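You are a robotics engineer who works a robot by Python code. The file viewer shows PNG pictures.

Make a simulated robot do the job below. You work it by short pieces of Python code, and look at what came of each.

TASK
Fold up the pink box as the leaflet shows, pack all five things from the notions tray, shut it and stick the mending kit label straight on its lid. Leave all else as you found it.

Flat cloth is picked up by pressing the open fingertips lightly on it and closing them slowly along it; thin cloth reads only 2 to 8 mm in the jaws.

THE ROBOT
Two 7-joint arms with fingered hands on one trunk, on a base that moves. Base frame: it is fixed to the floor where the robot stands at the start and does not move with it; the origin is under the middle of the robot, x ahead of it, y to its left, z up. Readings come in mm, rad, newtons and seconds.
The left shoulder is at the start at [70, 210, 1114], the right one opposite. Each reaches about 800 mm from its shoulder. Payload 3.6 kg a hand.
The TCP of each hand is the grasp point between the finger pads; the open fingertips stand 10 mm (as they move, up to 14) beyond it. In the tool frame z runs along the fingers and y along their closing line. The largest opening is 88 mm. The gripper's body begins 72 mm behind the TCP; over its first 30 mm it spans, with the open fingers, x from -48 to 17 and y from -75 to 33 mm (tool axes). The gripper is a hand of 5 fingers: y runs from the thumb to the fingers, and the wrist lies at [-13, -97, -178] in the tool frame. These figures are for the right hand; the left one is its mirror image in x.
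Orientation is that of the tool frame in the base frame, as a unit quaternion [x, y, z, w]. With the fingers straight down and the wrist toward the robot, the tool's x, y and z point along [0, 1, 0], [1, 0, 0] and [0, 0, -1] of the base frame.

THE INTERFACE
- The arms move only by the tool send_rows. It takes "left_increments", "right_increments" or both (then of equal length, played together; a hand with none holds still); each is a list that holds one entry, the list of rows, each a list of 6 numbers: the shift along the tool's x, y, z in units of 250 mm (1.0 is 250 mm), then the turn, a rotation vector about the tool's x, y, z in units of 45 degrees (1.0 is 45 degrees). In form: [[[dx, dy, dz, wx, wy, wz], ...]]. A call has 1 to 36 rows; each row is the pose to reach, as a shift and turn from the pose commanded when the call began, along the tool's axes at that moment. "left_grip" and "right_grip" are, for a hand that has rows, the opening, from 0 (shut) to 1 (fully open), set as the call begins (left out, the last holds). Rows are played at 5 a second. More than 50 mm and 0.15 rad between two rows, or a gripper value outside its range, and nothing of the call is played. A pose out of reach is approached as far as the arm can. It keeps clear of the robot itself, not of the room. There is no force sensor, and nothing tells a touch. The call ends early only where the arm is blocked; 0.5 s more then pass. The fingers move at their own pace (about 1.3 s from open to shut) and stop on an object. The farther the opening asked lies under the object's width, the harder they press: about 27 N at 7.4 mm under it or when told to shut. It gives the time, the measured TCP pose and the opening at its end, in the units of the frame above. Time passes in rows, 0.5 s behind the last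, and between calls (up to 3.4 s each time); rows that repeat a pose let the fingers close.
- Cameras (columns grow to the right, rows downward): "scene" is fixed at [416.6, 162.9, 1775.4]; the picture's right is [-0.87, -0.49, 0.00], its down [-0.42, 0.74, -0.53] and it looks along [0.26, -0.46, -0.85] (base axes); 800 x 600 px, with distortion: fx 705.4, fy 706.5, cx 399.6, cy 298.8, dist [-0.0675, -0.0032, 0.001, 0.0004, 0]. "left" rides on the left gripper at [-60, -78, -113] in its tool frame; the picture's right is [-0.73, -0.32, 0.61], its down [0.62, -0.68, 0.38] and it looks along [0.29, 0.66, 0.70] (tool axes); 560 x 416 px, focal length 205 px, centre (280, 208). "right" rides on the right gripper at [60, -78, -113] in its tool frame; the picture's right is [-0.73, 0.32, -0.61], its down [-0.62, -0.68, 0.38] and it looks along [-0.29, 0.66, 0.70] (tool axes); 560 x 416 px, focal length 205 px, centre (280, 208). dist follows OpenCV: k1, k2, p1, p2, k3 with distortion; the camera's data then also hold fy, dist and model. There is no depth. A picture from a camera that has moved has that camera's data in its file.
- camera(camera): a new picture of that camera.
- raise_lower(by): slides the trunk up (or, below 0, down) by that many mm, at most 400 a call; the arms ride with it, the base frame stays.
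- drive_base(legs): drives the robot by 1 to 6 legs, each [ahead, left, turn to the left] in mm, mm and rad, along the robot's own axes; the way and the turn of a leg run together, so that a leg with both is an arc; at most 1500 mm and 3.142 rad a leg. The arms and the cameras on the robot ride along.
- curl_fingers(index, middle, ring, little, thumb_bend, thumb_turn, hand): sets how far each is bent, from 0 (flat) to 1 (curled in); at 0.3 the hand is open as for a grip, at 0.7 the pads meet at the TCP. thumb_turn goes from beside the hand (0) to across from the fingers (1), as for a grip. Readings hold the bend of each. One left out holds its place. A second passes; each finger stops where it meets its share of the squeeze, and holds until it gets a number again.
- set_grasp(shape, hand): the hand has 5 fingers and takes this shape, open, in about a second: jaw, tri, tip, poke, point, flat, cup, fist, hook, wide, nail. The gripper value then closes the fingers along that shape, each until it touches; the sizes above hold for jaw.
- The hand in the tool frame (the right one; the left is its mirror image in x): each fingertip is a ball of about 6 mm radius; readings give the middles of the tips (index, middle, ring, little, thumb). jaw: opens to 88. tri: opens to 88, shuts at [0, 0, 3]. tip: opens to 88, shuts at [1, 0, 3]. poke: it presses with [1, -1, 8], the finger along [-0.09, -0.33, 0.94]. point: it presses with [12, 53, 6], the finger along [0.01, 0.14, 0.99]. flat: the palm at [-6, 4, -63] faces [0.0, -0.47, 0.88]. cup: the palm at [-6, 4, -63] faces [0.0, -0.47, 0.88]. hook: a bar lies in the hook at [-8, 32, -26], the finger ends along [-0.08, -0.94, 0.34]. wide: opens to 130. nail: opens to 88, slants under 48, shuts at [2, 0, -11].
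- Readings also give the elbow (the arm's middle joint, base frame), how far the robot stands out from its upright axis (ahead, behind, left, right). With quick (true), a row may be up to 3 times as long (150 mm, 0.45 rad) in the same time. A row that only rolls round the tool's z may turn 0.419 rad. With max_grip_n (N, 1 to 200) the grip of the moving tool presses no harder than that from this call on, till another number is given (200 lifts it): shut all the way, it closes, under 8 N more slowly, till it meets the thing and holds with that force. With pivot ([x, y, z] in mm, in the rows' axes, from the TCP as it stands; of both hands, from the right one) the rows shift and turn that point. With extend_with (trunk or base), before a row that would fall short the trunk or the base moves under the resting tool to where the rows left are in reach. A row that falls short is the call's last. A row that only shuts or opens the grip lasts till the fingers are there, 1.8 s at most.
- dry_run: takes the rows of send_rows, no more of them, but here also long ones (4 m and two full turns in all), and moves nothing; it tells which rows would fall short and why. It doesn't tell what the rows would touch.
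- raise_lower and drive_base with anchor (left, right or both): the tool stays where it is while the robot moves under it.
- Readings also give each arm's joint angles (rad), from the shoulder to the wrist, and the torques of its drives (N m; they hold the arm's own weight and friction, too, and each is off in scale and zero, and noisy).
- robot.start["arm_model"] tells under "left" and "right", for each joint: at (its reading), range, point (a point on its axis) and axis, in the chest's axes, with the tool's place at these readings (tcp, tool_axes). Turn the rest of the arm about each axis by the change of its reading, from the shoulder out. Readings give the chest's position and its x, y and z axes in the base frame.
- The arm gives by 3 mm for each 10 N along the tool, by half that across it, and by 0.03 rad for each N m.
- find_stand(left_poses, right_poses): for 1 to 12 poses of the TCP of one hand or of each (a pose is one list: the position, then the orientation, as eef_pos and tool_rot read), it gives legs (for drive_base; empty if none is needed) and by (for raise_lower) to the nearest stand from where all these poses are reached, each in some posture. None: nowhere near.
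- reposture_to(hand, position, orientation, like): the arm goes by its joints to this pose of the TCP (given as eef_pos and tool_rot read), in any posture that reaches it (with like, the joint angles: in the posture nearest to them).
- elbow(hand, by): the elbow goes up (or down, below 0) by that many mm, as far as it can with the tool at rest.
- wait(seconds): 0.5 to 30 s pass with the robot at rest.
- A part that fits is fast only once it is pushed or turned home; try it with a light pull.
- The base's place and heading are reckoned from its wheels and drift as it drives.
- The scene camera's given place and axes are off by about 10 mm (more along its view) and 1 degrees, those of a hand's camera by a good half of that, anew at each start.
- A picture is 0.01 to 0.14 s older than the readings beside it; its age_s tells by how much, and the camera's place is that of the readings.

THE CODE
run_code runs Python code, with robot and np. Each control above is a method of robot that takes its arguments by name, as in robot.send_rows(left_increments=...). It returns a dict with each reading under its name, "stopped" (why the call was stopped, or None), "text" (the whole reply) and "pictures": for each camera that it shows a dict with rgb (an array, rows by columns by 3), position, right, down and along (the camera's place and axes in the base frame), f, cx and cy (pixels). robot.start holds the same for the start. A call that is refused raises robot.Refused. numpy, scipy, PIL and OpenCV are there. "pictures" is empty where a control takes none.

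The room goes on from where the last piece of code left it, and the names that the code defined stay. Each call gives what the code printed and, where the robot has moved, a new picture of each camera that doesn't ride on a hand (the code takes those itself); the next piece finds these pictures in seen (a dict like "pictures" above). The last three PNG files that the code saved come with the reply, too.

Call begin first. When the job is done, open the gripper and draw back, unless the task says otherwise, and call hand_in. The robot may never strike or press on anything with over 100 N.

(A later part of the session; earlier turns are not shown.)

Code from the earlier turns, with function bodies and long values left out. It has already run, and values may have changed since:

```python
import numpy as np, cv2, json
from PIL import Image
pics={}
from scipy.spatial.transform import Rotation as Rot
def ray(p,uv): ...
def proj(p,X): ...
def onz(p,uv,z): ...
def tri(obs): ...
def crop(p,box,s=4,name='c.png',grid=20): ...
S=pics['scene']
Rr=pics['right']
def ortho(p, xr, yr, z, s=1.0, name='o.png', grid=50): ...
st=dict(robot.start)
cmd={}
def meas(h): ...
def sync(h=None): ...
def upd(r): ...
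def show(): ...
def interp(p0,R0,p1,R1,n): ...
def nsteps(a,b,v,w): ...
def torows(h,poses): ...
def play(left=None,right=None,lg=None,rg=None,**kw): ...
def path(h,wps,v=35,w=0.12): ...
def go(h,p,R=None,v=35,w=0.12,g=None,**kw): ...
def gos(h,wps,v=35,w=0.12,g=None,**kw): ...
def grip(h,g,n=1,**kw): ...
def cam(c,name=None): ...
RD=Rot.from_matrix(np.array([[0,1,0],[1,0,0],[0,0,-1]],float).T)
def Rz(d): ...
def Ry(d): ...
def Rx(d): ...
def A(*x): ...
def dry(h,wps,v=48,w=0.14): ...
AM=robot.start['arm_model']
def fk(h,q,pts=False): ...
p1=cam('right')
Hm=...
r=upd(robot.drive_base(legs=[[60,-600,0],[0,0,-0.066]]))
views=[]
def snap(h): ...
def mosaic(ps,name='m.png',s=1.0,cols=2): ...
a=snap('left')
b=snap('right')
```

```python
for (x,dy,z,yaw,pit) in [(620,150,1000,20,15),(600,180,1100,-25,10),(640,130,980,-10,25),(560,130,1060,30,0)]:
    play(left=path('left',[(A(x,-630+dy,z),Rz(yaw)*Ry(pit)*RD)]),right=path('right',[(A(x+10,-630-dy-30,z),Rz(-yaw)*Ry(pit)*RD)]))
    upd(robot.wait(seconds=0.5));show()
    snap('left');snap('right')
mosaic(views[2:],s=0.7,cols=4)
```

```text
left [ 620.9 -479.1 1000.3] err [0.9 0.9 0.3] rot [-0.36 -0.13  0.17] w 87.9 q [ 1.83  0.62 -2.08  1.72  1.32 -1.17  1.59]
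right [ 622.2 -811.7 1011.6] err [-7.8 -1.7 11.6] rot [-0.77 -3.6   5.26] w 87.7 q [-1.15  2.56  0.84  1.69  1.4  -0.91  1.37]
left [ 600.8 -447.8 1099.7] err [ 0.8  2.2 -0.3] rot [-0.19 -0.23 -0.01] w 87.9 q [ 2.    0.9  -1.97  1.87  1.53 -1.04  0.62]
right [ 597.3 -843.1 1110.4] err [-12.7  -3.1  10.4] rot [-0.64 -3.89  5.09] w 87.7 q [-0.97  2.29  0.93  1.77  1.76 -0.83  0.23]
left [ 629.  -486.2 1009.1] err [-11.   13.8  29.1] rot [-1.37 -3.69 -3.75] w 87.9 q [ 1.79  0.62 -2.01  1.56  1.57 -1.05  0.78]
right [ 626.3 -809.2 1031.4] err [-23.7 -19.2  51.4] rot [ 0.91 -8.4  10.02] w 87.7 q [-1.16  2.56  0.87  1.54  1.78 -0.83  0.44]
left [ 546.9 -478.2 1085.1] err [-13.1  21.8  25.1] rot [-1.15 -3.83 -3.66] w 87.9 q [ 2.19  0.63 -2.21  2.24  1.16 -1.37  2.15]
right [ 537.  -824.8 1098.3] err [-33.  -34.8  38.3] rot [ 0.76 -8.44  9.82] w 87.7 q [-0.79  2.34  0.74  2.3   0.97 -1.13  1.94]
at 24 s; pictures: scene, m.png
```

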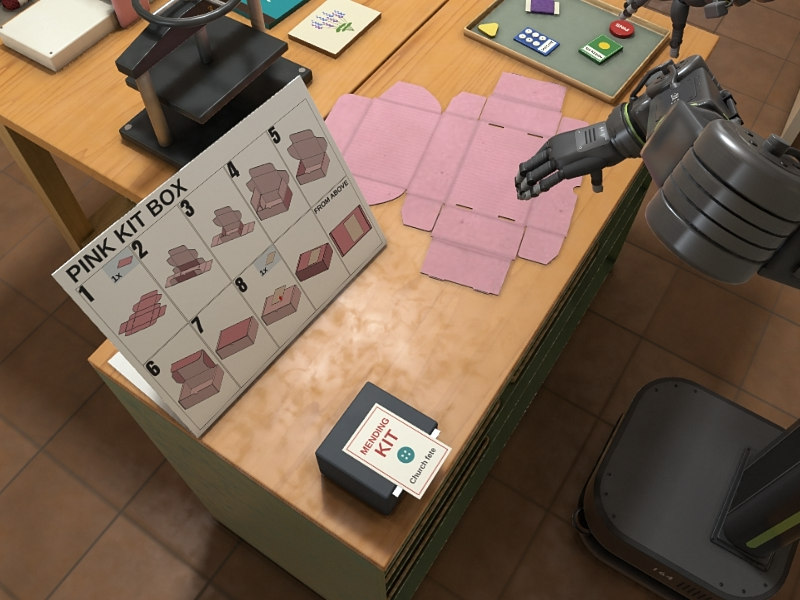

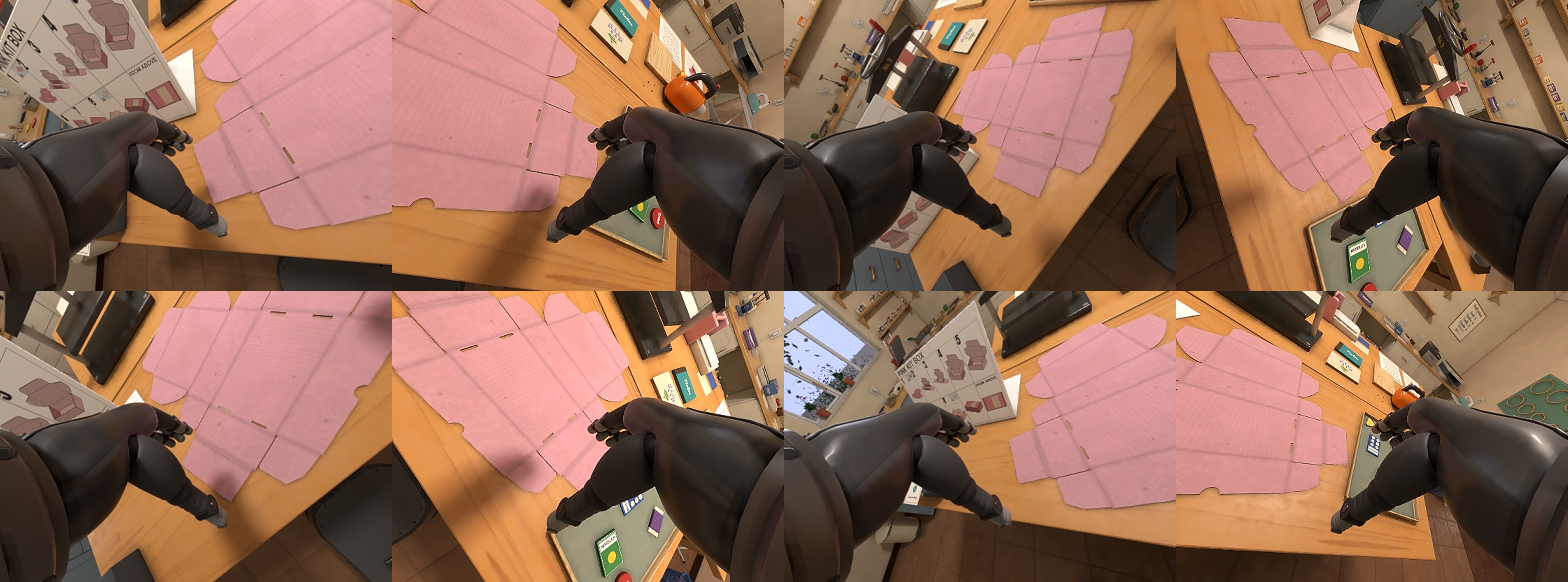

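```python
sync()
def extra(r):
    keys=[k for k in r.keys()]
    return [l for l in r['text'].split('\n') if not any(l.startswith(k+':') for k in keys)]
def play(left=None,right=None,lg=None,rg=None,**kw):
    d={'left':left,'right':right};d={k:list(v) for k,v in d.items() if v is not None}
    n=max(len(v) for v in d.values())
    for k in d: d[k]+= [d[k][-1]]*(n-len(d[k]))
    i=0
    while i<n:
        m=min(36,n-i)
        while m>1 and any(max((cmd[h][1].inv()*R).magnitude() for p,R in d[h][i:i+m])>2.8 for h in d): m-=1
        a=dict(kw)
        for h in d: a[h+'_increments']=torows(h,d[h][i:i+m])
        if i==0:
            if lg is not None: a['left_grip']=float(lg)
            if rg is not None: a['right_grip']=float(rg)
        r=upd(robot.send_rows(**a))
        ex=[l for l in extra(r) if l.strip()]
        newk=[k for k in r if k not in robot.start]
        if ex or newk: print('NOTE',ex,{k:r[k] for k in newk})
        if r['stopped'] or any(('short' in l or 'reach' in l) for l in ex+newk):
            print('STOPPED',r['stopped'])
            for h in d: sync(h)
            raise RuntimeError('move stopped/short')
        for h in d: cmd[h]=d[h][i+m-1]
        i+=m
    return True
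o=ortho(views[4],(480,1040),(-920,-340),872,2.0,'o.png')
o2=ortho(views[5],(480,1040),(-920,-340),872,2.0,None)
mosaic([o,o2],'o.png',0.8)
```

```text
at 24 s; pictures: o.png
```

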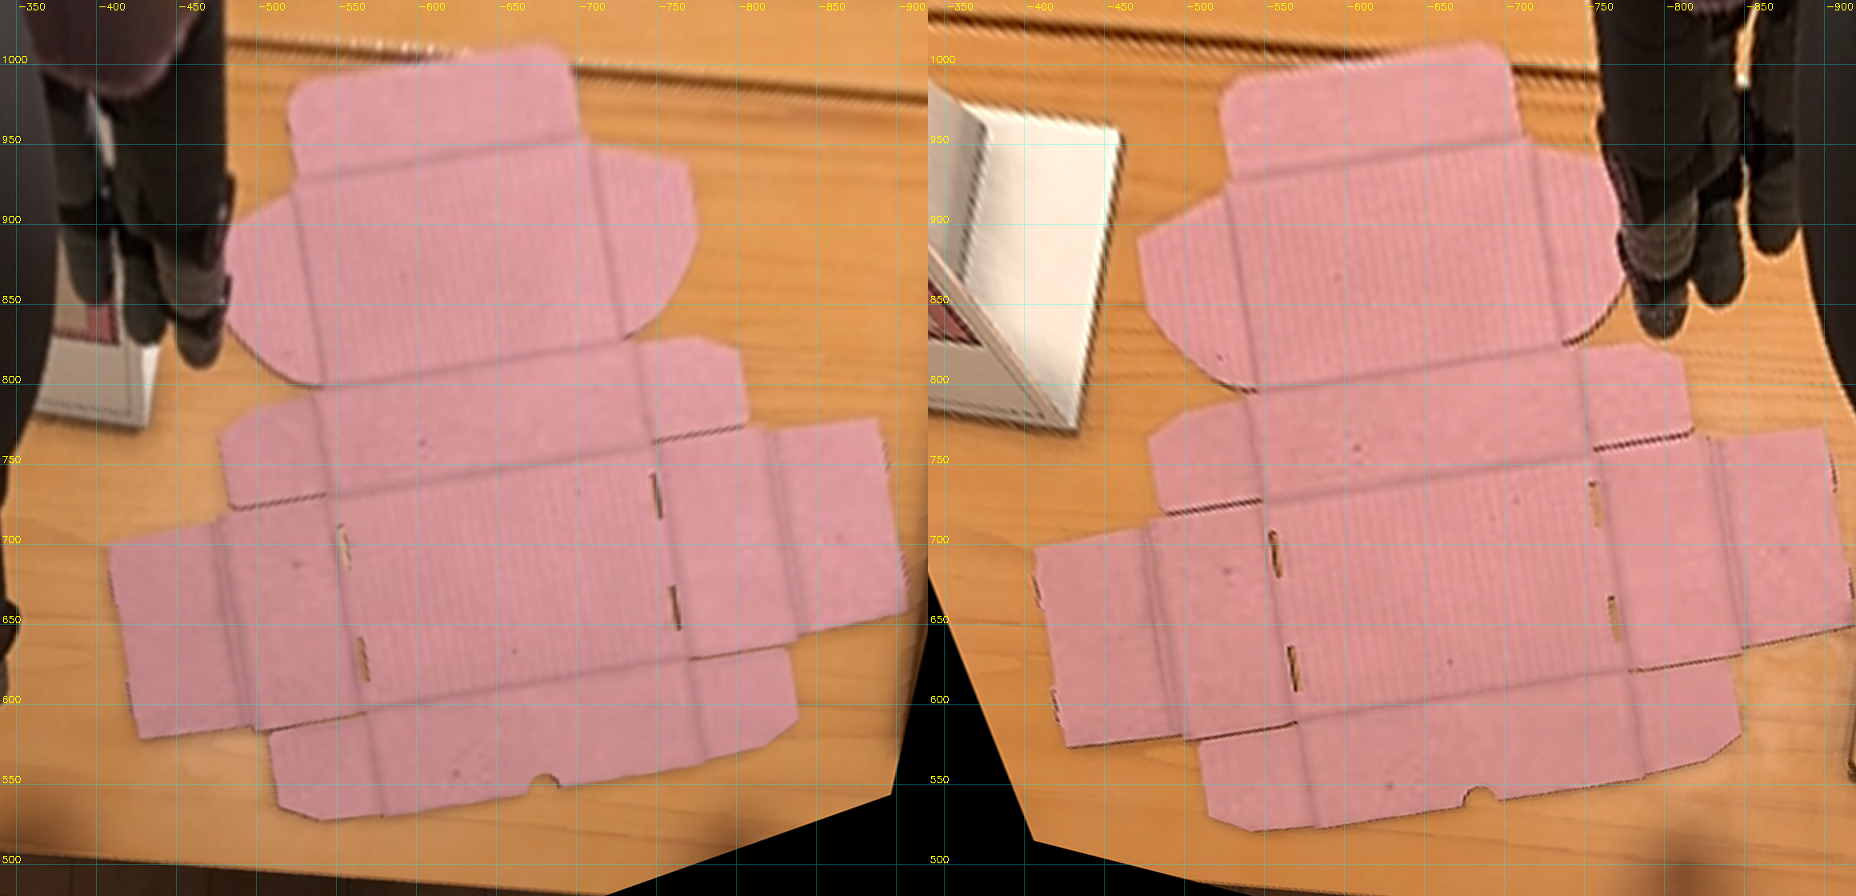

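```python
from scipy.optimize import least_squares
S=seen['scene'] if False else pics['scene']
XR=(480,1040);YR=(-960,-340);SC=2.0
def feat(im):
    f=im.astype(np.float32);ch=f[...,2]/(f[...,0]+10)*200+f[...,1]*0.3
    return cv2.GaussianBlur(ch,(0,0),1.2)
def pinkmask(im):
    f=im.astype(np.float32);return ((f[...,2]>0.55*f[...,0])&(f[...,0]>1.15*f[...,1])&(f[...,0]>110)).astype(np.uint8)
CAL={'left':np.zeros(6),'right':np.zeros(6),'scene':np.zeros(6)}
def corr(p,h=None,c=None):
    h=h or p.get('h','scene');c=CAL[h] if c is None else c
    M=np.stack([p['right'],p['down'],p['along']],1)
    u,_,vt=np.linalg.svd(M);M=u@vt
    q=dict(p);q['position']=p['position']+M@c[:3];M2=M@Rot.from_rotvec(c[3:]/1000).as_matrix()
    q['right'],q['down'],q['along']=M2.T;return q
allv=views+[S]
ZT=872.
def match(zt):
    ors=[ortho(corr(v),XR,YR,zt,SC,None,0) for v in allv]
    ref=ors[4];F=feat(ref)
    m=cv2.dilate(pinkmask(ref),np.ones((9,9),np.uint8))
    dark=cv2.dilate((ref.astype(int).sum(2)<200).astype(np.uint8),np.ones((3,3),np.uint8))
    pts=cv2.goodFeaturesToTrack(F,60,0.003,30,mask=m,blockSize=15)[:,0].astype(int)
    obs=[];W=30
    for j,(v,o) in enumerate(zip(allv,ors)):
        G=feat(o);Sr=70 if (v is S and not CAL['scene'].any()) else (30 if not CAL['left'].any() else 10)
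        for i,(c,r) in enumerate(pts):
            if min(c,r)<W+Sr or c+W+Sr>=G.shape[1] or r+W+Sr>=G.shape[0]: continue
            if (ref[r-W:r+W+1,c-W:c+W+1].astype(int).sum(2)<200).mean()>0.05: continue
            res=cv2.matchTemplate(G[r-W-Sr:r+W+Sr+1,c-W-Sr:c+W+Sr+1],F[r-W:r+W+1,c-W:c+W+1],cv2.TM_CCOEFF_NORMED)
            _,mx,_,(a,b)=cv2.minMaxLoc(res)
            if mx<0.85 or a in(0,2*Sr) or b in (0,2*Sr): continue
            da=0.5*(res[b,a-1]-res[b,a+1])/(res[b,a-1]-2*mx+res[b,a+1]-1e-9);db=0.5*(res[b-1,a]-res[b+1,a])/(res[b-1,a]-2*mx+res[b+1,a]-1e-9)
            X=A(XR[1]-(r+b-Sr+db)/SC,YR[1]-(c+a-Sr+da)/SC,zt)
            obs.append((j,i,proj(corr(v),X)[0]))
    P0=np.stack([XR[1]-pts[:,1]/SC,YR[1]-pts[:,0]/SC],1)
    return obs,P0
def ba(obs,P0,zt):
    n=len(P0);nv=len(views)
    J=np.array([o[0] for o in obs]);I=np.array([o[1] for o in obs]);U=np.array([o[2] for o in obs])
    def f(x):
        c={'left':x[0:6],'right':x[6:12],'scene':x[12:18]};z=x[18];P=x[19:19+2*n].reshape(-1,2);e=x[19+2*n:].reshape(-1,6)
        out=[]
        for j,v in enumerate(allv):
            k=J==j
            if not k.any(): continue
            h=v.get('h','scene');cc=c[h]+(e[j] if j<nv else 0)
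            out.append((proj(corr(v,h,cc),np.c_[P[I[k]],np.full(k.sum(),z)])-U[k]).ravel()/0.6)
        out+=[x[0:3]/4,x[3:6]/10,x[6:9]/4,x[9:12]/10,x[12:15]/20,x[15:18]/20,(P-P0).ravel()/100,(e/A(.6,.6,.6,2,2,2)).ravel()]
        return np.concatenate(out)
    x0=np.r_[CAL['left'],CAL['right'],CAL['scene'],zt,P0.ravel(),np.zeros(6*nv)]
    r=least_squares(f,x0,loss='soft_l1',max_nfev=40)
    x=r.x;CAL['left'],CAL['right'],CAL['scene']=x[0:6],x[6:12],x[12:18]
    print(len(obs),np.bincount(J),'med res px',np.median(np.abs(f(x)[:2*len(obs)]))*0.6,'z',x[18]);print(CAL)
    return x[18]
for it in range(2):
    obs,P0=match(ZT);ZT=ba(obs,P0,ZT)
```

```text
279 [26 24 15 13 41 32 29 21 24 21 33] med res px 0.1468842491362352 z 863.1235246915754
{'left': array([-1.31,  0.45,  0.74,  4.98,  0.47, -4.36]), 'right': array([ 8.1 ,  2.12, 10.3 ,  3.84, -2.5 , -8.49]), 'scene': array([-13.99,  -5.54,   3.14,   8.42,   7.6 ,   0.97])}
275 [25 23 18 11 40 35 28 22 22 18 33] med res px 0.10491948202614766 z 862.4437454815042
{'left': array([-1.28,  0.71,  1.67,  3.98,  2.4 , -4.96]), 'right': array([ 7.55,  1.13, 10.81,  0.97, -2.6 , -9.91]), 'scene': array([-9.58, -5.39,  5.96,  8.95,  4.26,  3.03])}
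at 24 s; pictures: none, as the robot has not moved
```

```python
def orthoF(p,o,yaw,xr,yr,z,s=2.0,name=None,grid=20):
    # rectified in frame with origin o (xy), yaw deg
    q=dict(p);R=Rz(-yaw)
    q['position']=R.apply(p['position']-A(o[0],o[1],0))
    for k in ['right','down','along']: q[k]=R.apply(p[k])
    return ortho(q,xr,yr,z,s,name,grid)
BO=A(680,-660);BY=9.3
ims=[orthoF(corr(v),BO,BY,(-150,350),(-270,270),ZT,2.8,None,0).astype(float) for v in [views[4],views[5],S]]
ok=[((i.sum(2)>250))[...,None]*1.0 for i in ims]
avg=(sum(i*k for i,k in zip(ims,ok))+0.01*ims[0])/(sum(ok)+0.01)
fake=avg.astype(np.uint8).copy()
for x in range(-140,350,20):
    r=int((350-x)*2.8);cv2.line(fake,(0,r),(12,r),(0,0,0),1);cv2.putText(fake,str(x),(14,r+4),0,0.4,(0,0,0),1)
for y in range(-260,270,20):
    c=int((270-y)*2.8);cv2.line(fake,(c,0),(c,12),(0,0,0),1);cv2.putText(fake,str(y),(c-12,24),0,0.4,(0,0,0),1)
Image.fromarray(fake).save('o.png')
LIM=np.array(AM['left']['range'])
def chest():
    return np.array(st['chest position']),np.array(st['chest axes']).T
def ik(h,p,R,q0,ch=None,w0=0.02):
    c,C=ch or chest();pc=C.T@(np.array(p)-c);Rc=C.T@R.as_matrix()
    q=np.clip(np.array(q0,float),LIM[:,0],LIM[:,1])
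    mid=LIM.mean(1);half=(LIM[:,1]-LIM[:,0])/2
    for it in range(80):
        pos,Rm,P,Ax=fk(h,q,True)
        e=np.r_[pc-pos,200*Rot.from_matrix(Rc@Rm.T).as_rotvec()]
        J=np.r_[np.cross(Ax,pos-P).T,200*Ax.T]
        Ji=J.T@np.linalg.inv(J@J.T+25*np.eye(6))
        g=-((q-mid)/half)**7*0.15*(it<60)
        dq=Ji@e+(np.eye(7)-np.linalg.pinv(J)@J)@g
        dq*=min(1,0.3/(np.abs(dq).max()+1e-9))
        q=np.clip(q+dq,LIM[:,0],LIM[:,1])
        if it>15 and np.abs(dq).max()<2e-3: break
    pos,Rm,P,Ax=fk(h,q,True)
    err=np.linalg.norm(np.r_[pc-pos,200*Rot.from_matrix(Rc@Rm.T).as_rotvec()])
    return q,err,float(np.minimum(q-LIM[:,0],LIM[:,1]-q).min()),C@P[3]+c
for h in ['left','right']:
    for q0 in [[2,0.8,-2,2,1.2,-1,1],[-.5,2.3,.6,2,1.2,-1,1],[0.8,1.2,-1,1.8,1.2,-.5,1]]:
        print(h,ik(h,A(650,-640,880),RD,q0))
```

```text
left (array([ 1.33,  0.21, -1.84,  1.34,  0.71, -1.1 ,  1.55]), np.float64(0.0010082799034620753), 0.312117253465211, array([ 442.75, -378.16, 1164.35]))
left (array([-1.15,  2.57,  0.84,  1.69,  0.8 , -0.94,  2.07]), np.float64(288.94588977404175), 0.0, array([ 408.63, -263.39, 1335.86]))
left (array([ 1.21,  0.23, -1.66,  1.34,  0.6 , -1.18,  1.44]), np.float64(5.210868762461828e-07), 0.23758473945395409, array([ 432.91, -372.05, 1135.26]))
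right (array([ 1.29,  0.26, -1.77,  1.37,  0.67, -1.04,  1.39]), np.float64(0.0009949522592605582), 0.37131295201193315, array([ 404.45, -885.63, 1154.3 ]))
right (array([-1.15,  2.57,  0.82,  1.68,  0.75, -0.84,  1.97]), np.float64(278.01590452939723), 0.0, array([ 361.69, -980.56, 1335.66]))
right (array([ 1.15,  0.27, -1.56,  1.37,  0.57, -1.12,  1.26]), np.float64(2.8124334810724376e-07), 0.28939629572089687, array([ 391.06, -888.11, 1120.93]))
at 24 s; pictures: o.png
```

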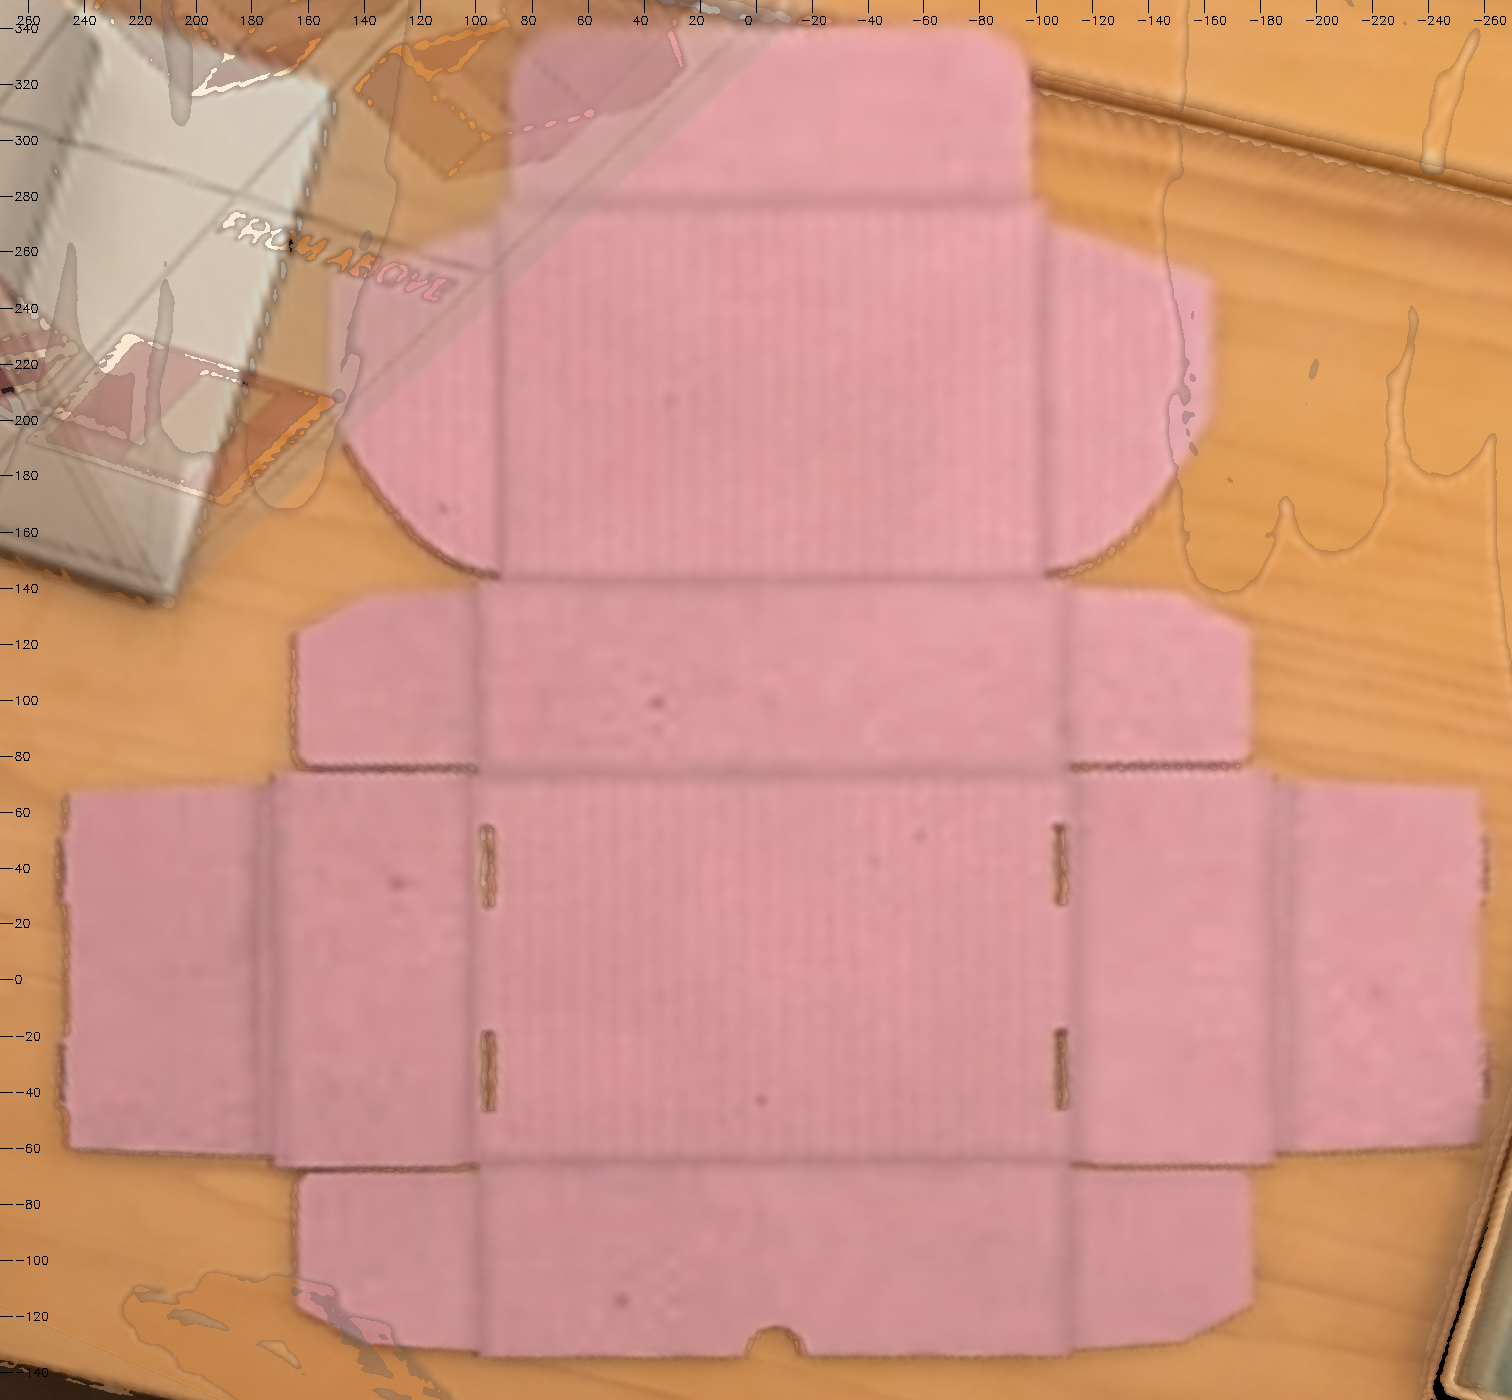

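```python
BO=BO+Rz(BY).apply([4.5,-6.6,0])[:2];BY=9.4;print(BO)
go('right',A(520,-900,1180),RD)
q,e,m,el=ik('right',A(520,-880,1150),RD,[2,0.8,-2,2,1.2,-1,1]);print(q,e,m)
r=upd(robot.reposture_to(hand='right',position=[520,-880,1150],orientation=list(RD.as_quat()),like=[float(x) for x in q]));sync();print(extra(r));show()
r=upd(robot.set_grasp(shape='nail',hand='right'));print(r['right_fingertips'],r['right_bend'])
for g in [0.55,0.45,0.3,0.15,0.0,0.4]:
    grip('right',g,3);print(g,st['right_grip_width'],st['right_fingertips'],st['right_bend'])
```

```text
[ 685.51 -665.79]
NOTE [] {"right joints allow a turn about the tool's z of": [1.047, -1.745]}
[ 2.12  1.21 -1.89  2.19  1.31 -1.22  0.97] 0.00031332719784042586 0.18944355608361985
[]
left [ 546.8 -479.8 1086. ] err [0. 0. 0.] rot [0. 0. 0.] w 87.9 q [ 2.19  0.63 -2.21  2.24  1.16 -1.37  2.16]
right [ 520.9 -880.5 1149.8] err [0. 0. 0.] rot [0. 0. 0.] w 87.7 q [ 2.02  1.23 -1.78  2.2   1.3  -1.26  0.97]
[[-0.2, 48.5, 2.7], [-8.2, -3.1, -37.8], [-20.4, -6.5, -43.3], [-30.0, -7.8, -46.0], [-0.4, -50.3, 1.6]] [0.31, 0.92, 0.93, 0.92, 0.33, 0.97]
NOTE [] {"right joints allow a turn about the tool's z of": [1.222, -1.92]}
0.55 47.3 [[-0.9, 29.5, -10.1], [-7.1, -3.3, -40.4], [-20.9, -5.5, -45.6], [-29.9, -7.0, -51.9], [-0.3, -30.6, -11.5]] [0.55, 0.93, 0.95, 0.96, 0.38, 1.0]
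NOTE [] {"right joints allow a turn about the tool's z of": [1.222, -1.92]}
0.45 40.3 [[1.3, 26.1, -10.6], [-7.1, -3.3, -40.4], [-20.9, -5.5, -45.6], [-31.2, -6.6, -52.7], [0.6, -26.3, -10.9]] [0.6, 0.93, 0.95, 0.96, 0.39, 1.0]
NOTE [] {"right joints allow a turn about the tool's z of": [1.222, -1.92]}
0.3 25.3 [[1.7, 18.1, -10.6], [-7.1, -3.3, -40.4], [-21.2, -5.9, -47.3], [-31.2, -6.6, -52.7], [1.0, -18.0, -11.0]] [0.7, 0.93, 0.95, 0.96, 0.5, 1.0]
NOTE [] {"right joints allow a turn about the tool's z of": [1.222, -1.92]}
0.15 12.3 [[2.6, 12.4, -11.0], [-7.3, -3.4, -39.2], [-21.6, -6.0, -46.1], [-29.9, -7.3, -52.1], [1.8, -12.7, -10.7]] [0.73, 0.93, 0.95, 0.97, 0.5, 1.0]
NOTE [] {"right joints allow a turn about the tool's z of": [1.222, -1.92]}
0.0 0.1 [[4.5, 1.6, -11.5], [-7.0, -3.6, -45.1], [-21.2, -5.8, -49.5], [-30.4, -6.5, -55.6], [0.3, -3.6, -12.3]] [0.76, 0.97, 0.98, 1.0, 0.56, 1.0]
NOTE [] {"right joints allow a turn about the tool's z of": [1.222, -1.92]}
0.4 35.0 [[0.9, 23.5, -11.5], [-7.0, -3.5, -40.4], [-19.9, -5.7, -47.0], [-31.3, -7.1, -51.7], [0.8, -23.9, -10.9]] [0.63, 0.93, 0.95, 0.96, 0.43, 1.0]
at 39 s; pictures: scene
```

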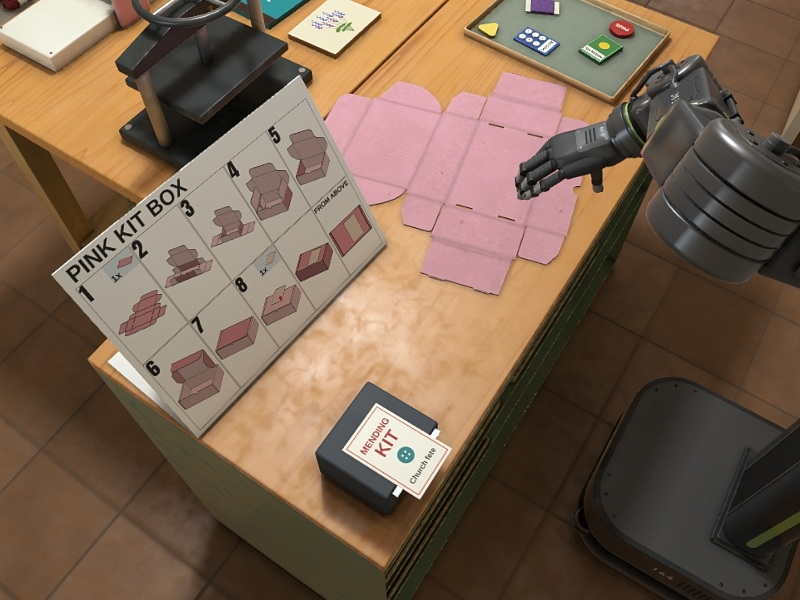

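```python
def play(left=None,right=None,lg=None,rg=None,**kw):
    d={'left':left,'right':right};d={k:list(v) for k,v in d.items() if v is not None}
    n=max(len(v) for v in d.values())
    for k in d: d[k]+= [d[k][-1]]*(n-len(d[k]))
    i=0
    while i<n:
        m=min(36,n-i)
        while m>1 and any(max((cmd[h][1].inv()*R).magnitude() for p,R in d[h][i:i+m])>2.8 for h in d): m-=1
        a=dict(kw)
        for h in d: a[h+'_increments']=torows(h,d[h][i:i+m])
        if i==0:
            if lg is not None: a['left_grip']=float(lg)
            if rg is not None: a['right_grip']=float(rg)
        r=upd(robot.send_rows(**a))
        ex=[l for l in extra(r) if l.strip()]
        newk=[k for k in r if k not in robot.start and 'allow a turn' not in k]
        if ex or newk: print('NOTE',ex,{k:r[k] for k in newk})
        big=any(np.linalg.norm(meas(h)[0]-d[h][i+m-1][0])>12 for h in d)
        if r['stopped'] or big or any(('short' in l or 'reach' in l) for l in ex+newk):
            print('STOPPED',r['stopped'],[(h,meas(h)[0],d[h][i+m-1][0]) for h in d])
            for h in d: sync(h)
            raise RuntimeError('move stopped/short')
        for h in d: cmd[h]=d[h][i+m-1]
        i+=m
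    return True
def cam(c,name=None):
    r=robot.camera(camera=c);p=r['pictures'][c];p['h']=c;p=corr(p)
    if name: Image.fromarray(p['rgb']).save(name)
    return p
def tips(h):
    p,R=meas(h);return p+R.apply(np.array(st[h+'_fingertips']))
go('left',A(560,-490,1000),Rz(-40)*RD)
go('right',A(590,-640,1060),Rz(35)*RD);show()
a=cam('left');print(proj(a,tips('right')))
b=cam('right');print(proj(b,tips('right')))
mosaic([a,b],s=1.6)
```

```text
left [ 558.7 -488.3  998.4] err [-1.3  1.7 -1.6] rot [-0.1  -0.05  0.05] w 87.9 q [ 1.86  0.93 -2.16  2.09  1.07 -0.64  0.79]
right [ 588.1 -638.5 1060. ] err [-1.9  1.5  0. ] rot [-0.05 -0.1   0.33] w 35.0 q [ 1.74  0.53 -1.81  1.83  1.22 -0.88  0.8 ]
[[244.65  38.77]
 [241.76 -43.26]
 [236.28 -61.85]
 [232.31 -74.66]
 [295.74 -16.47]]
[[287.56 215.5 ]
 [316.77 240.8 ]
 [341.49 255.02]
 [362.36 267.59]
 [261.22 275.17]]
at 44 s; pictures: scene, m.png
```

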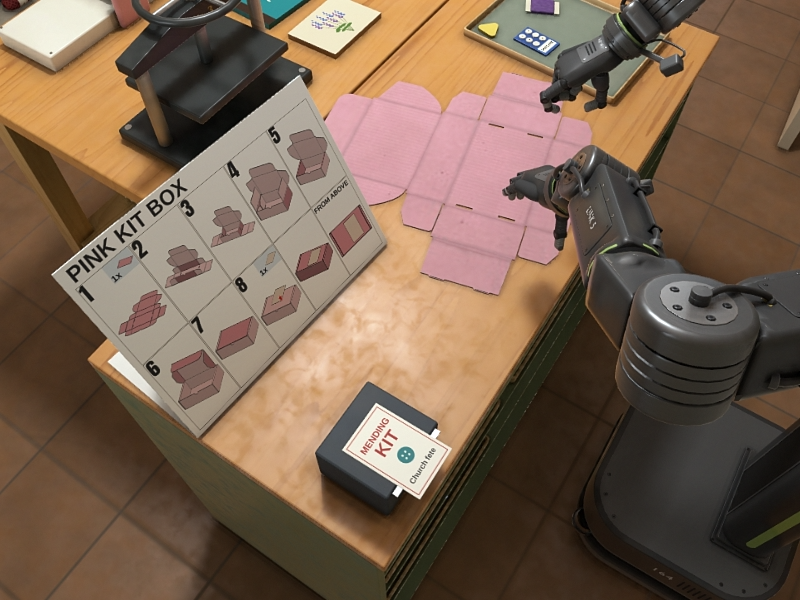

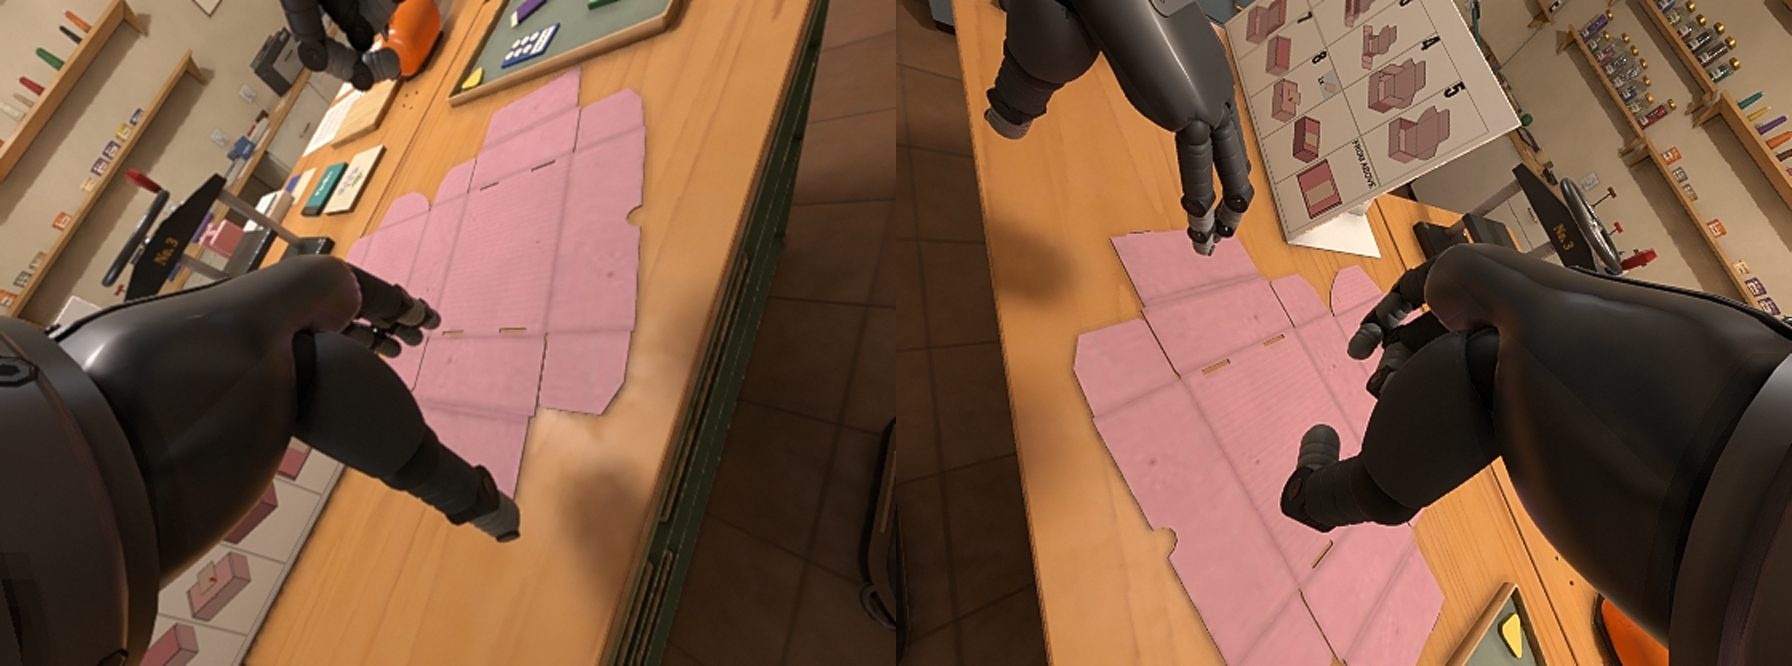

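```python
def virt(p,target,width=200,n=600,up=(0,0,1)):
    d=np.array(target,float)-p['position'];D=np.linalg.norm(d);d/=D
    r=np.cross(d,up);r/=np.linalg.norm(r);dn=np.cross(d,r)
    f=n*D/width
    u,v=np.meshgrid(np.arange(n)-n/2,np.arange(n)-n/2)
    P=p['position']+(u[...,None]*r/f+v[...,None]*dn/f+d)*D
    P=P.reshape(-1,3);uv=proj(p,P).astype(np.float32);uv[((P-p['position'])@p['along'])<1]=-10
    uv=uv.reshape(n,n,2)
    im=cv2.remap(np.ascontiguousarray(p['rgb']),uv[...,0],uv[...,1],cv2.INTER_CUBIC)
    return dict(rgb=im,position=p['position'],right=r,down=dn,along=d,f=f,cx=n/2,cy=n/2)
def bright(p,g=0.6):
    q=dict(p);q['rgb']=(255*(p['rgb']/255.)**g).astype(np.uint8);return q
def mark(p,P,col=(0,255,0),r=3):
    q=dict(p);q['rgb']=p['rgb'].copy()
    for u in proj(p,P): cv2.circle(q['rgb'],(int(round(u[0])),int(round(u[1]))),r,col,1)
    return q
play(left=path('left',[(A(620,-480,1060),Rz(-50)*Ry(-35)*RD)]),right=path('right',[(A(600,-620,1070),Rz(35)*RD)]));show()
a=cam('left');print(a['position'])
t=meas('right')[0]+A(0,0,40)
mosaic([mark(bright(virt(a,t,220,800)),tips('right')),a])
```

```text
left [ 619.2 -478.5 1058.7] err [-0.8  1.5 -1.3] rot [-0.04  0.27  0.14] w 87.9 q [ 1.61  1.16 -1.94  1.96  0.77 -0.01  0.69]
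right [ 599.1 -618.4 1070.1] err [-0.9  1.6  0.1] rot [-0.05 -0.1   0.33] w 35.0 q [ 1.75  0.46 -1.78  1.76  1.26 -0.9   0.78]
[ 492.81 -418.14 1109.04]
at 46 s; pictures: scene, m.png
```

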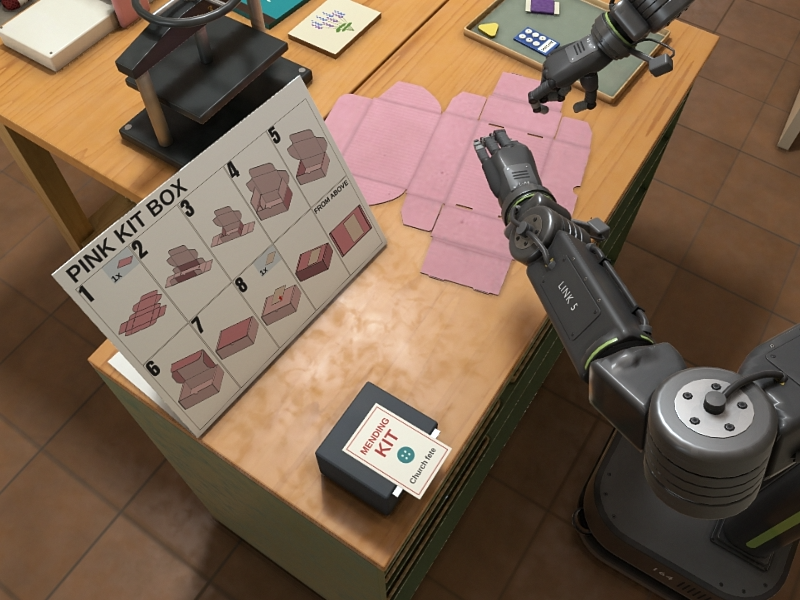

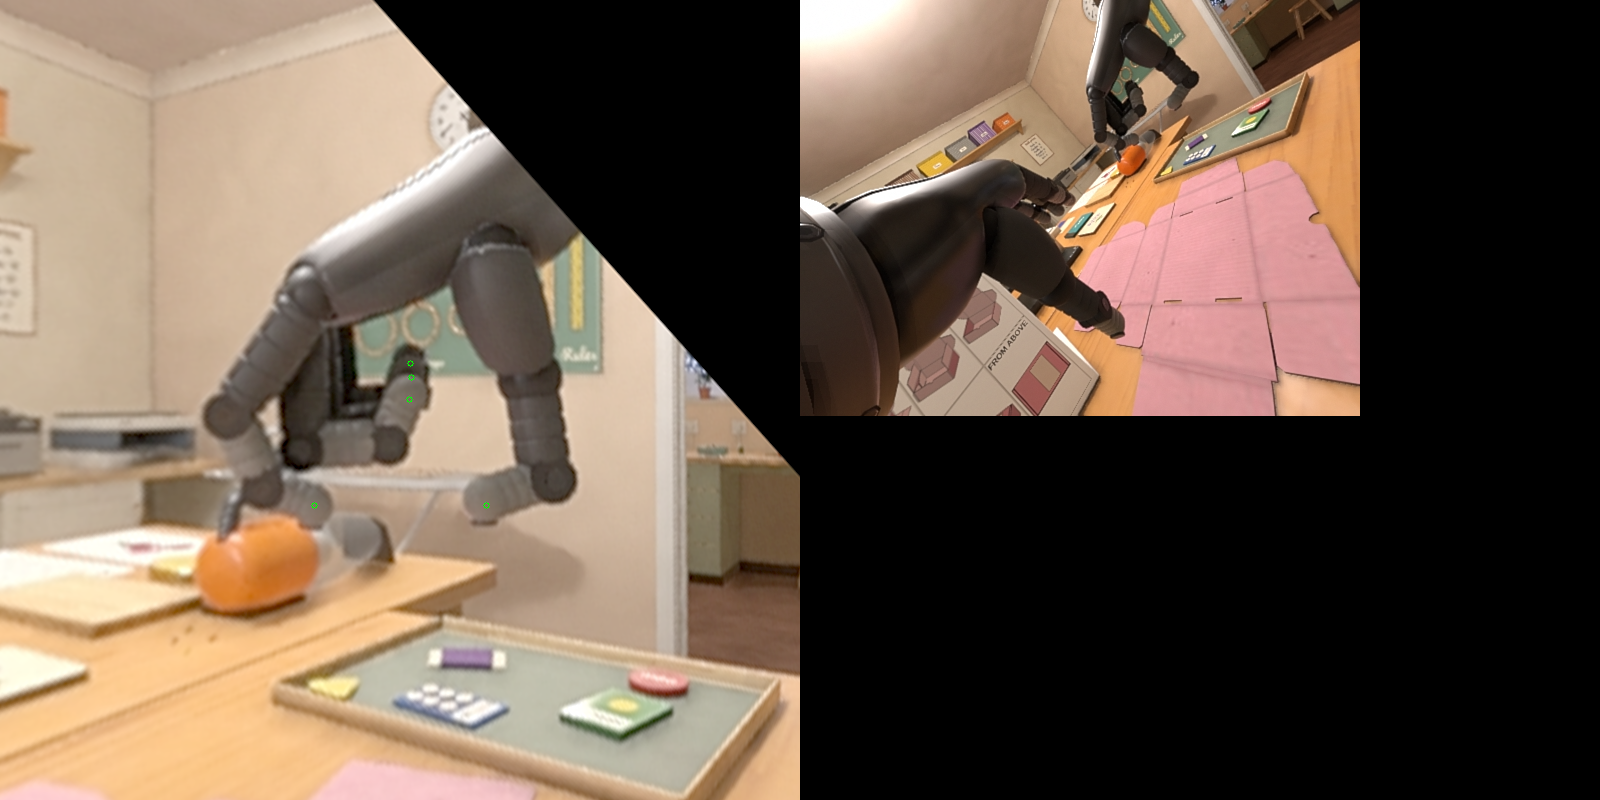

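```python
def curl(h,**k):
    r=upd(robot.curl_fingers(hand=h,**k));return r
def shape(h,s):
    r=upd(robot.set_grasp(hand=h,shape=s));return r
ims=[]
def side():
    a=cam('left');ims.append(mark(bright(virt(a,t,220,440)),tips('right')));print(st['right_fingertips'],st['right_bend'])
curl('right',index=0.0);side()
curl('right',index=1.0);side()
curl('right',index=0.0,middle=0,ring=0,little=0,thumb_bend=0,thumb_turn=0);side()
curl('right',index=0.15,middle=1,ring=1,little=1,thumb_bend=0.6,thumb_turn=0.5);side()
shape('right','jaw');side()
grip('right',0,3);side()
shape('right','hook');side()
shape('right','wide');side()
mosaic(ims,cols=4)
ZTAB=ZT-2
def W(x,y,z): 
    v=Rz(BY).apply([x,y,0]);return A(BO[0]+v[0],BO[1]+v[1],ZTAB+z)
def RB(yaw=0,pit=0,roll=0): return Rz(BY+yaw)*Ry(pit)*Rx(roll)*RD
def chk(h,p,R,q0=None):
    q,e,m,el=ik(h,p,R,q0 if q0 is not None else st[h+'_joint angles']);print(h,np.array(p),'q',q,'err %.1f margin %.2f'%(e,m),'elbow',el);return q
for yaw in [-45,-70,-90,-110]: chk('left',W(20,70,10),RB(yaw))
for yaw in [45,70,90,110]: chk('right',W(20,-70,10),RB(yaw))
chk('right',W(-130,-30,5),RB(0));chk('right',W(320,0,5),RB(0));
```

```text
[[8.4, 60.8, -10.3], [-7.0, -3.5, -40.4], [-19.9, -5.7, -47.0], [-31.3, -7.1, -51.7], [0.8, -23.9, -10.9]] [0.24, 0.93, 0.95, 0.96, 0.39, 1.0]
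[[8.5, 15.9, -1.9], [-7.0, -3.5, -40.4], [-19.9, -5.7, -47.0], [-31.3, -7.1, -51.7], [0.8, -23.9, -10.9]] [0.65, 0.93, 0.95, 0.96, 0.4, 1.0]
[[8.8, 67.0, -9.3], [-8.2, 20.2, -8.5], [-23.2, 15.4, -14.7], [-33.6, 8.5, -25.0], [30.2, -64.9, -8.4]] [0.16, 0.64, 0.71, 0.74, 0.09, 0.75]
[[6.6, 67.1, -6.9], [-7.9, -5.9, -33.3], [-20.2, -8.4, -39.3], [-28.9, -10.1, -46.6], [53.4, -16.6, -11.6]] [0.15, 0.89, 0.91, 0.93, 0.35, 0.59]
[[5.1, 50.4, 2.2], [-9.0, 47.3, 4.3], [-23.5, 46.1, 0.6], [-37.7, 39.2, -11.3], [5.4, -50.1, 2.0]] [0.3, 0.32, 0.34, 0.42, 0.34, 0.95]
[[4.7, -0.5, 3.2], [-8.9, 1.6, 3.0], [-22.3, 3.5, -0.5], [-36.2, 4.8, -10.4], [-1.5, 2.5, -0.5]] [0.71, 0.71, 0.71, 0.71, 0.74, 1.0]
[[6.9, 29.7, -11.5], [-9.1, 35.0, -5.0], [-23.7, 27.4, -11.5], [-39.1, 20.5, -25.0], [41.5, 40.9, -36.0]] [0.56, 0.48, 0.55, 0.64, 0.76, 0.15]
[[5.2, 69.1, -11.0], [-9.6, 69.6, -11.0], [-22.8, 67.8, -12.3], [-39.6, 61.3, -28.6], [5.2, -64.7, -8.0]] [0.15, 0.17, 0.15, 0.05, 0.0, 0.8]
left [ 693.81 -593.46  870.44] q [ 1.19  0.38 -1.59  1.17  1.04 -0.68  0.43] err 0.0 margin 0.73 elbow [ 426.62 -327.48 1135.45]
left [ 693.81 -593.46  870.44] q [ 1.46  0.26 -2.16  0.96 -0.77  0.44  2.4 ] err 0.0 margin 0.40 elbow [ 449.01 -360.1  1196.36]
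left [ 693.81 -593.46  870.44] q [ 1.31  0.19 -1.84  0.63 -0.8   0.85  1.89] err 0.0 margin 0.56 elbow [ 442.17 -385.72 1157.51]
left [ 693.81 -593.46  870.44] q [ 1.25 -0.09 -1.98  0.03 -0.51  1.3   1.37] err 19.7 margin 0.00 elbow [ 426.47 -468.94 1137.79]
right [ 716.67 -731.58  870.44] q [ 1.16  0.25 -1.37  0.65  1.74 -0.83 -0.86] err 0.0 margin 0.59 elbow [ 397.32 -883.64 1130.17]
right [ 716.67 -731.58  870.44] q [ 1.2   0.11 -1.35  0.33  1.96 -1.14 -1.48] err 27.1 margin 0.27 elbow [ 407.86 -841.78 1139.43]
right [ 716.67 -731.58  870.44] q [ 1.23  0.17 -1.47  0.46  2.09 -1.28 -1.7 ] err 57.3 margin 0.14 elbow [ 407.78 -858.46 1144.76]
right [ 716.67 -731.58  870.44] q [ 1.26 -0.05 -1.52  0.03  2.11 -1.41 -2.14] err 62.8 margin 0.00 elbow [ 412.72 -789.7  1153.84]
right [ 562.15 -716.62  865.44] q [ 1.16  0.65 -1.72  1.84  0.48 -1.03  1.32] err 0.0 margin 0.38 elbow [ 346.38 -994.   1136.57]
right [1001.21 -613.52  865.44] q [ 1.07 -0.22 -1.72  0.03  1.66 -0.7   0.07] err 347.8 margin 0.00 elbow [ 380.02 -738.47 1099.71]
at 60 s; pictures: scene, m.png
```

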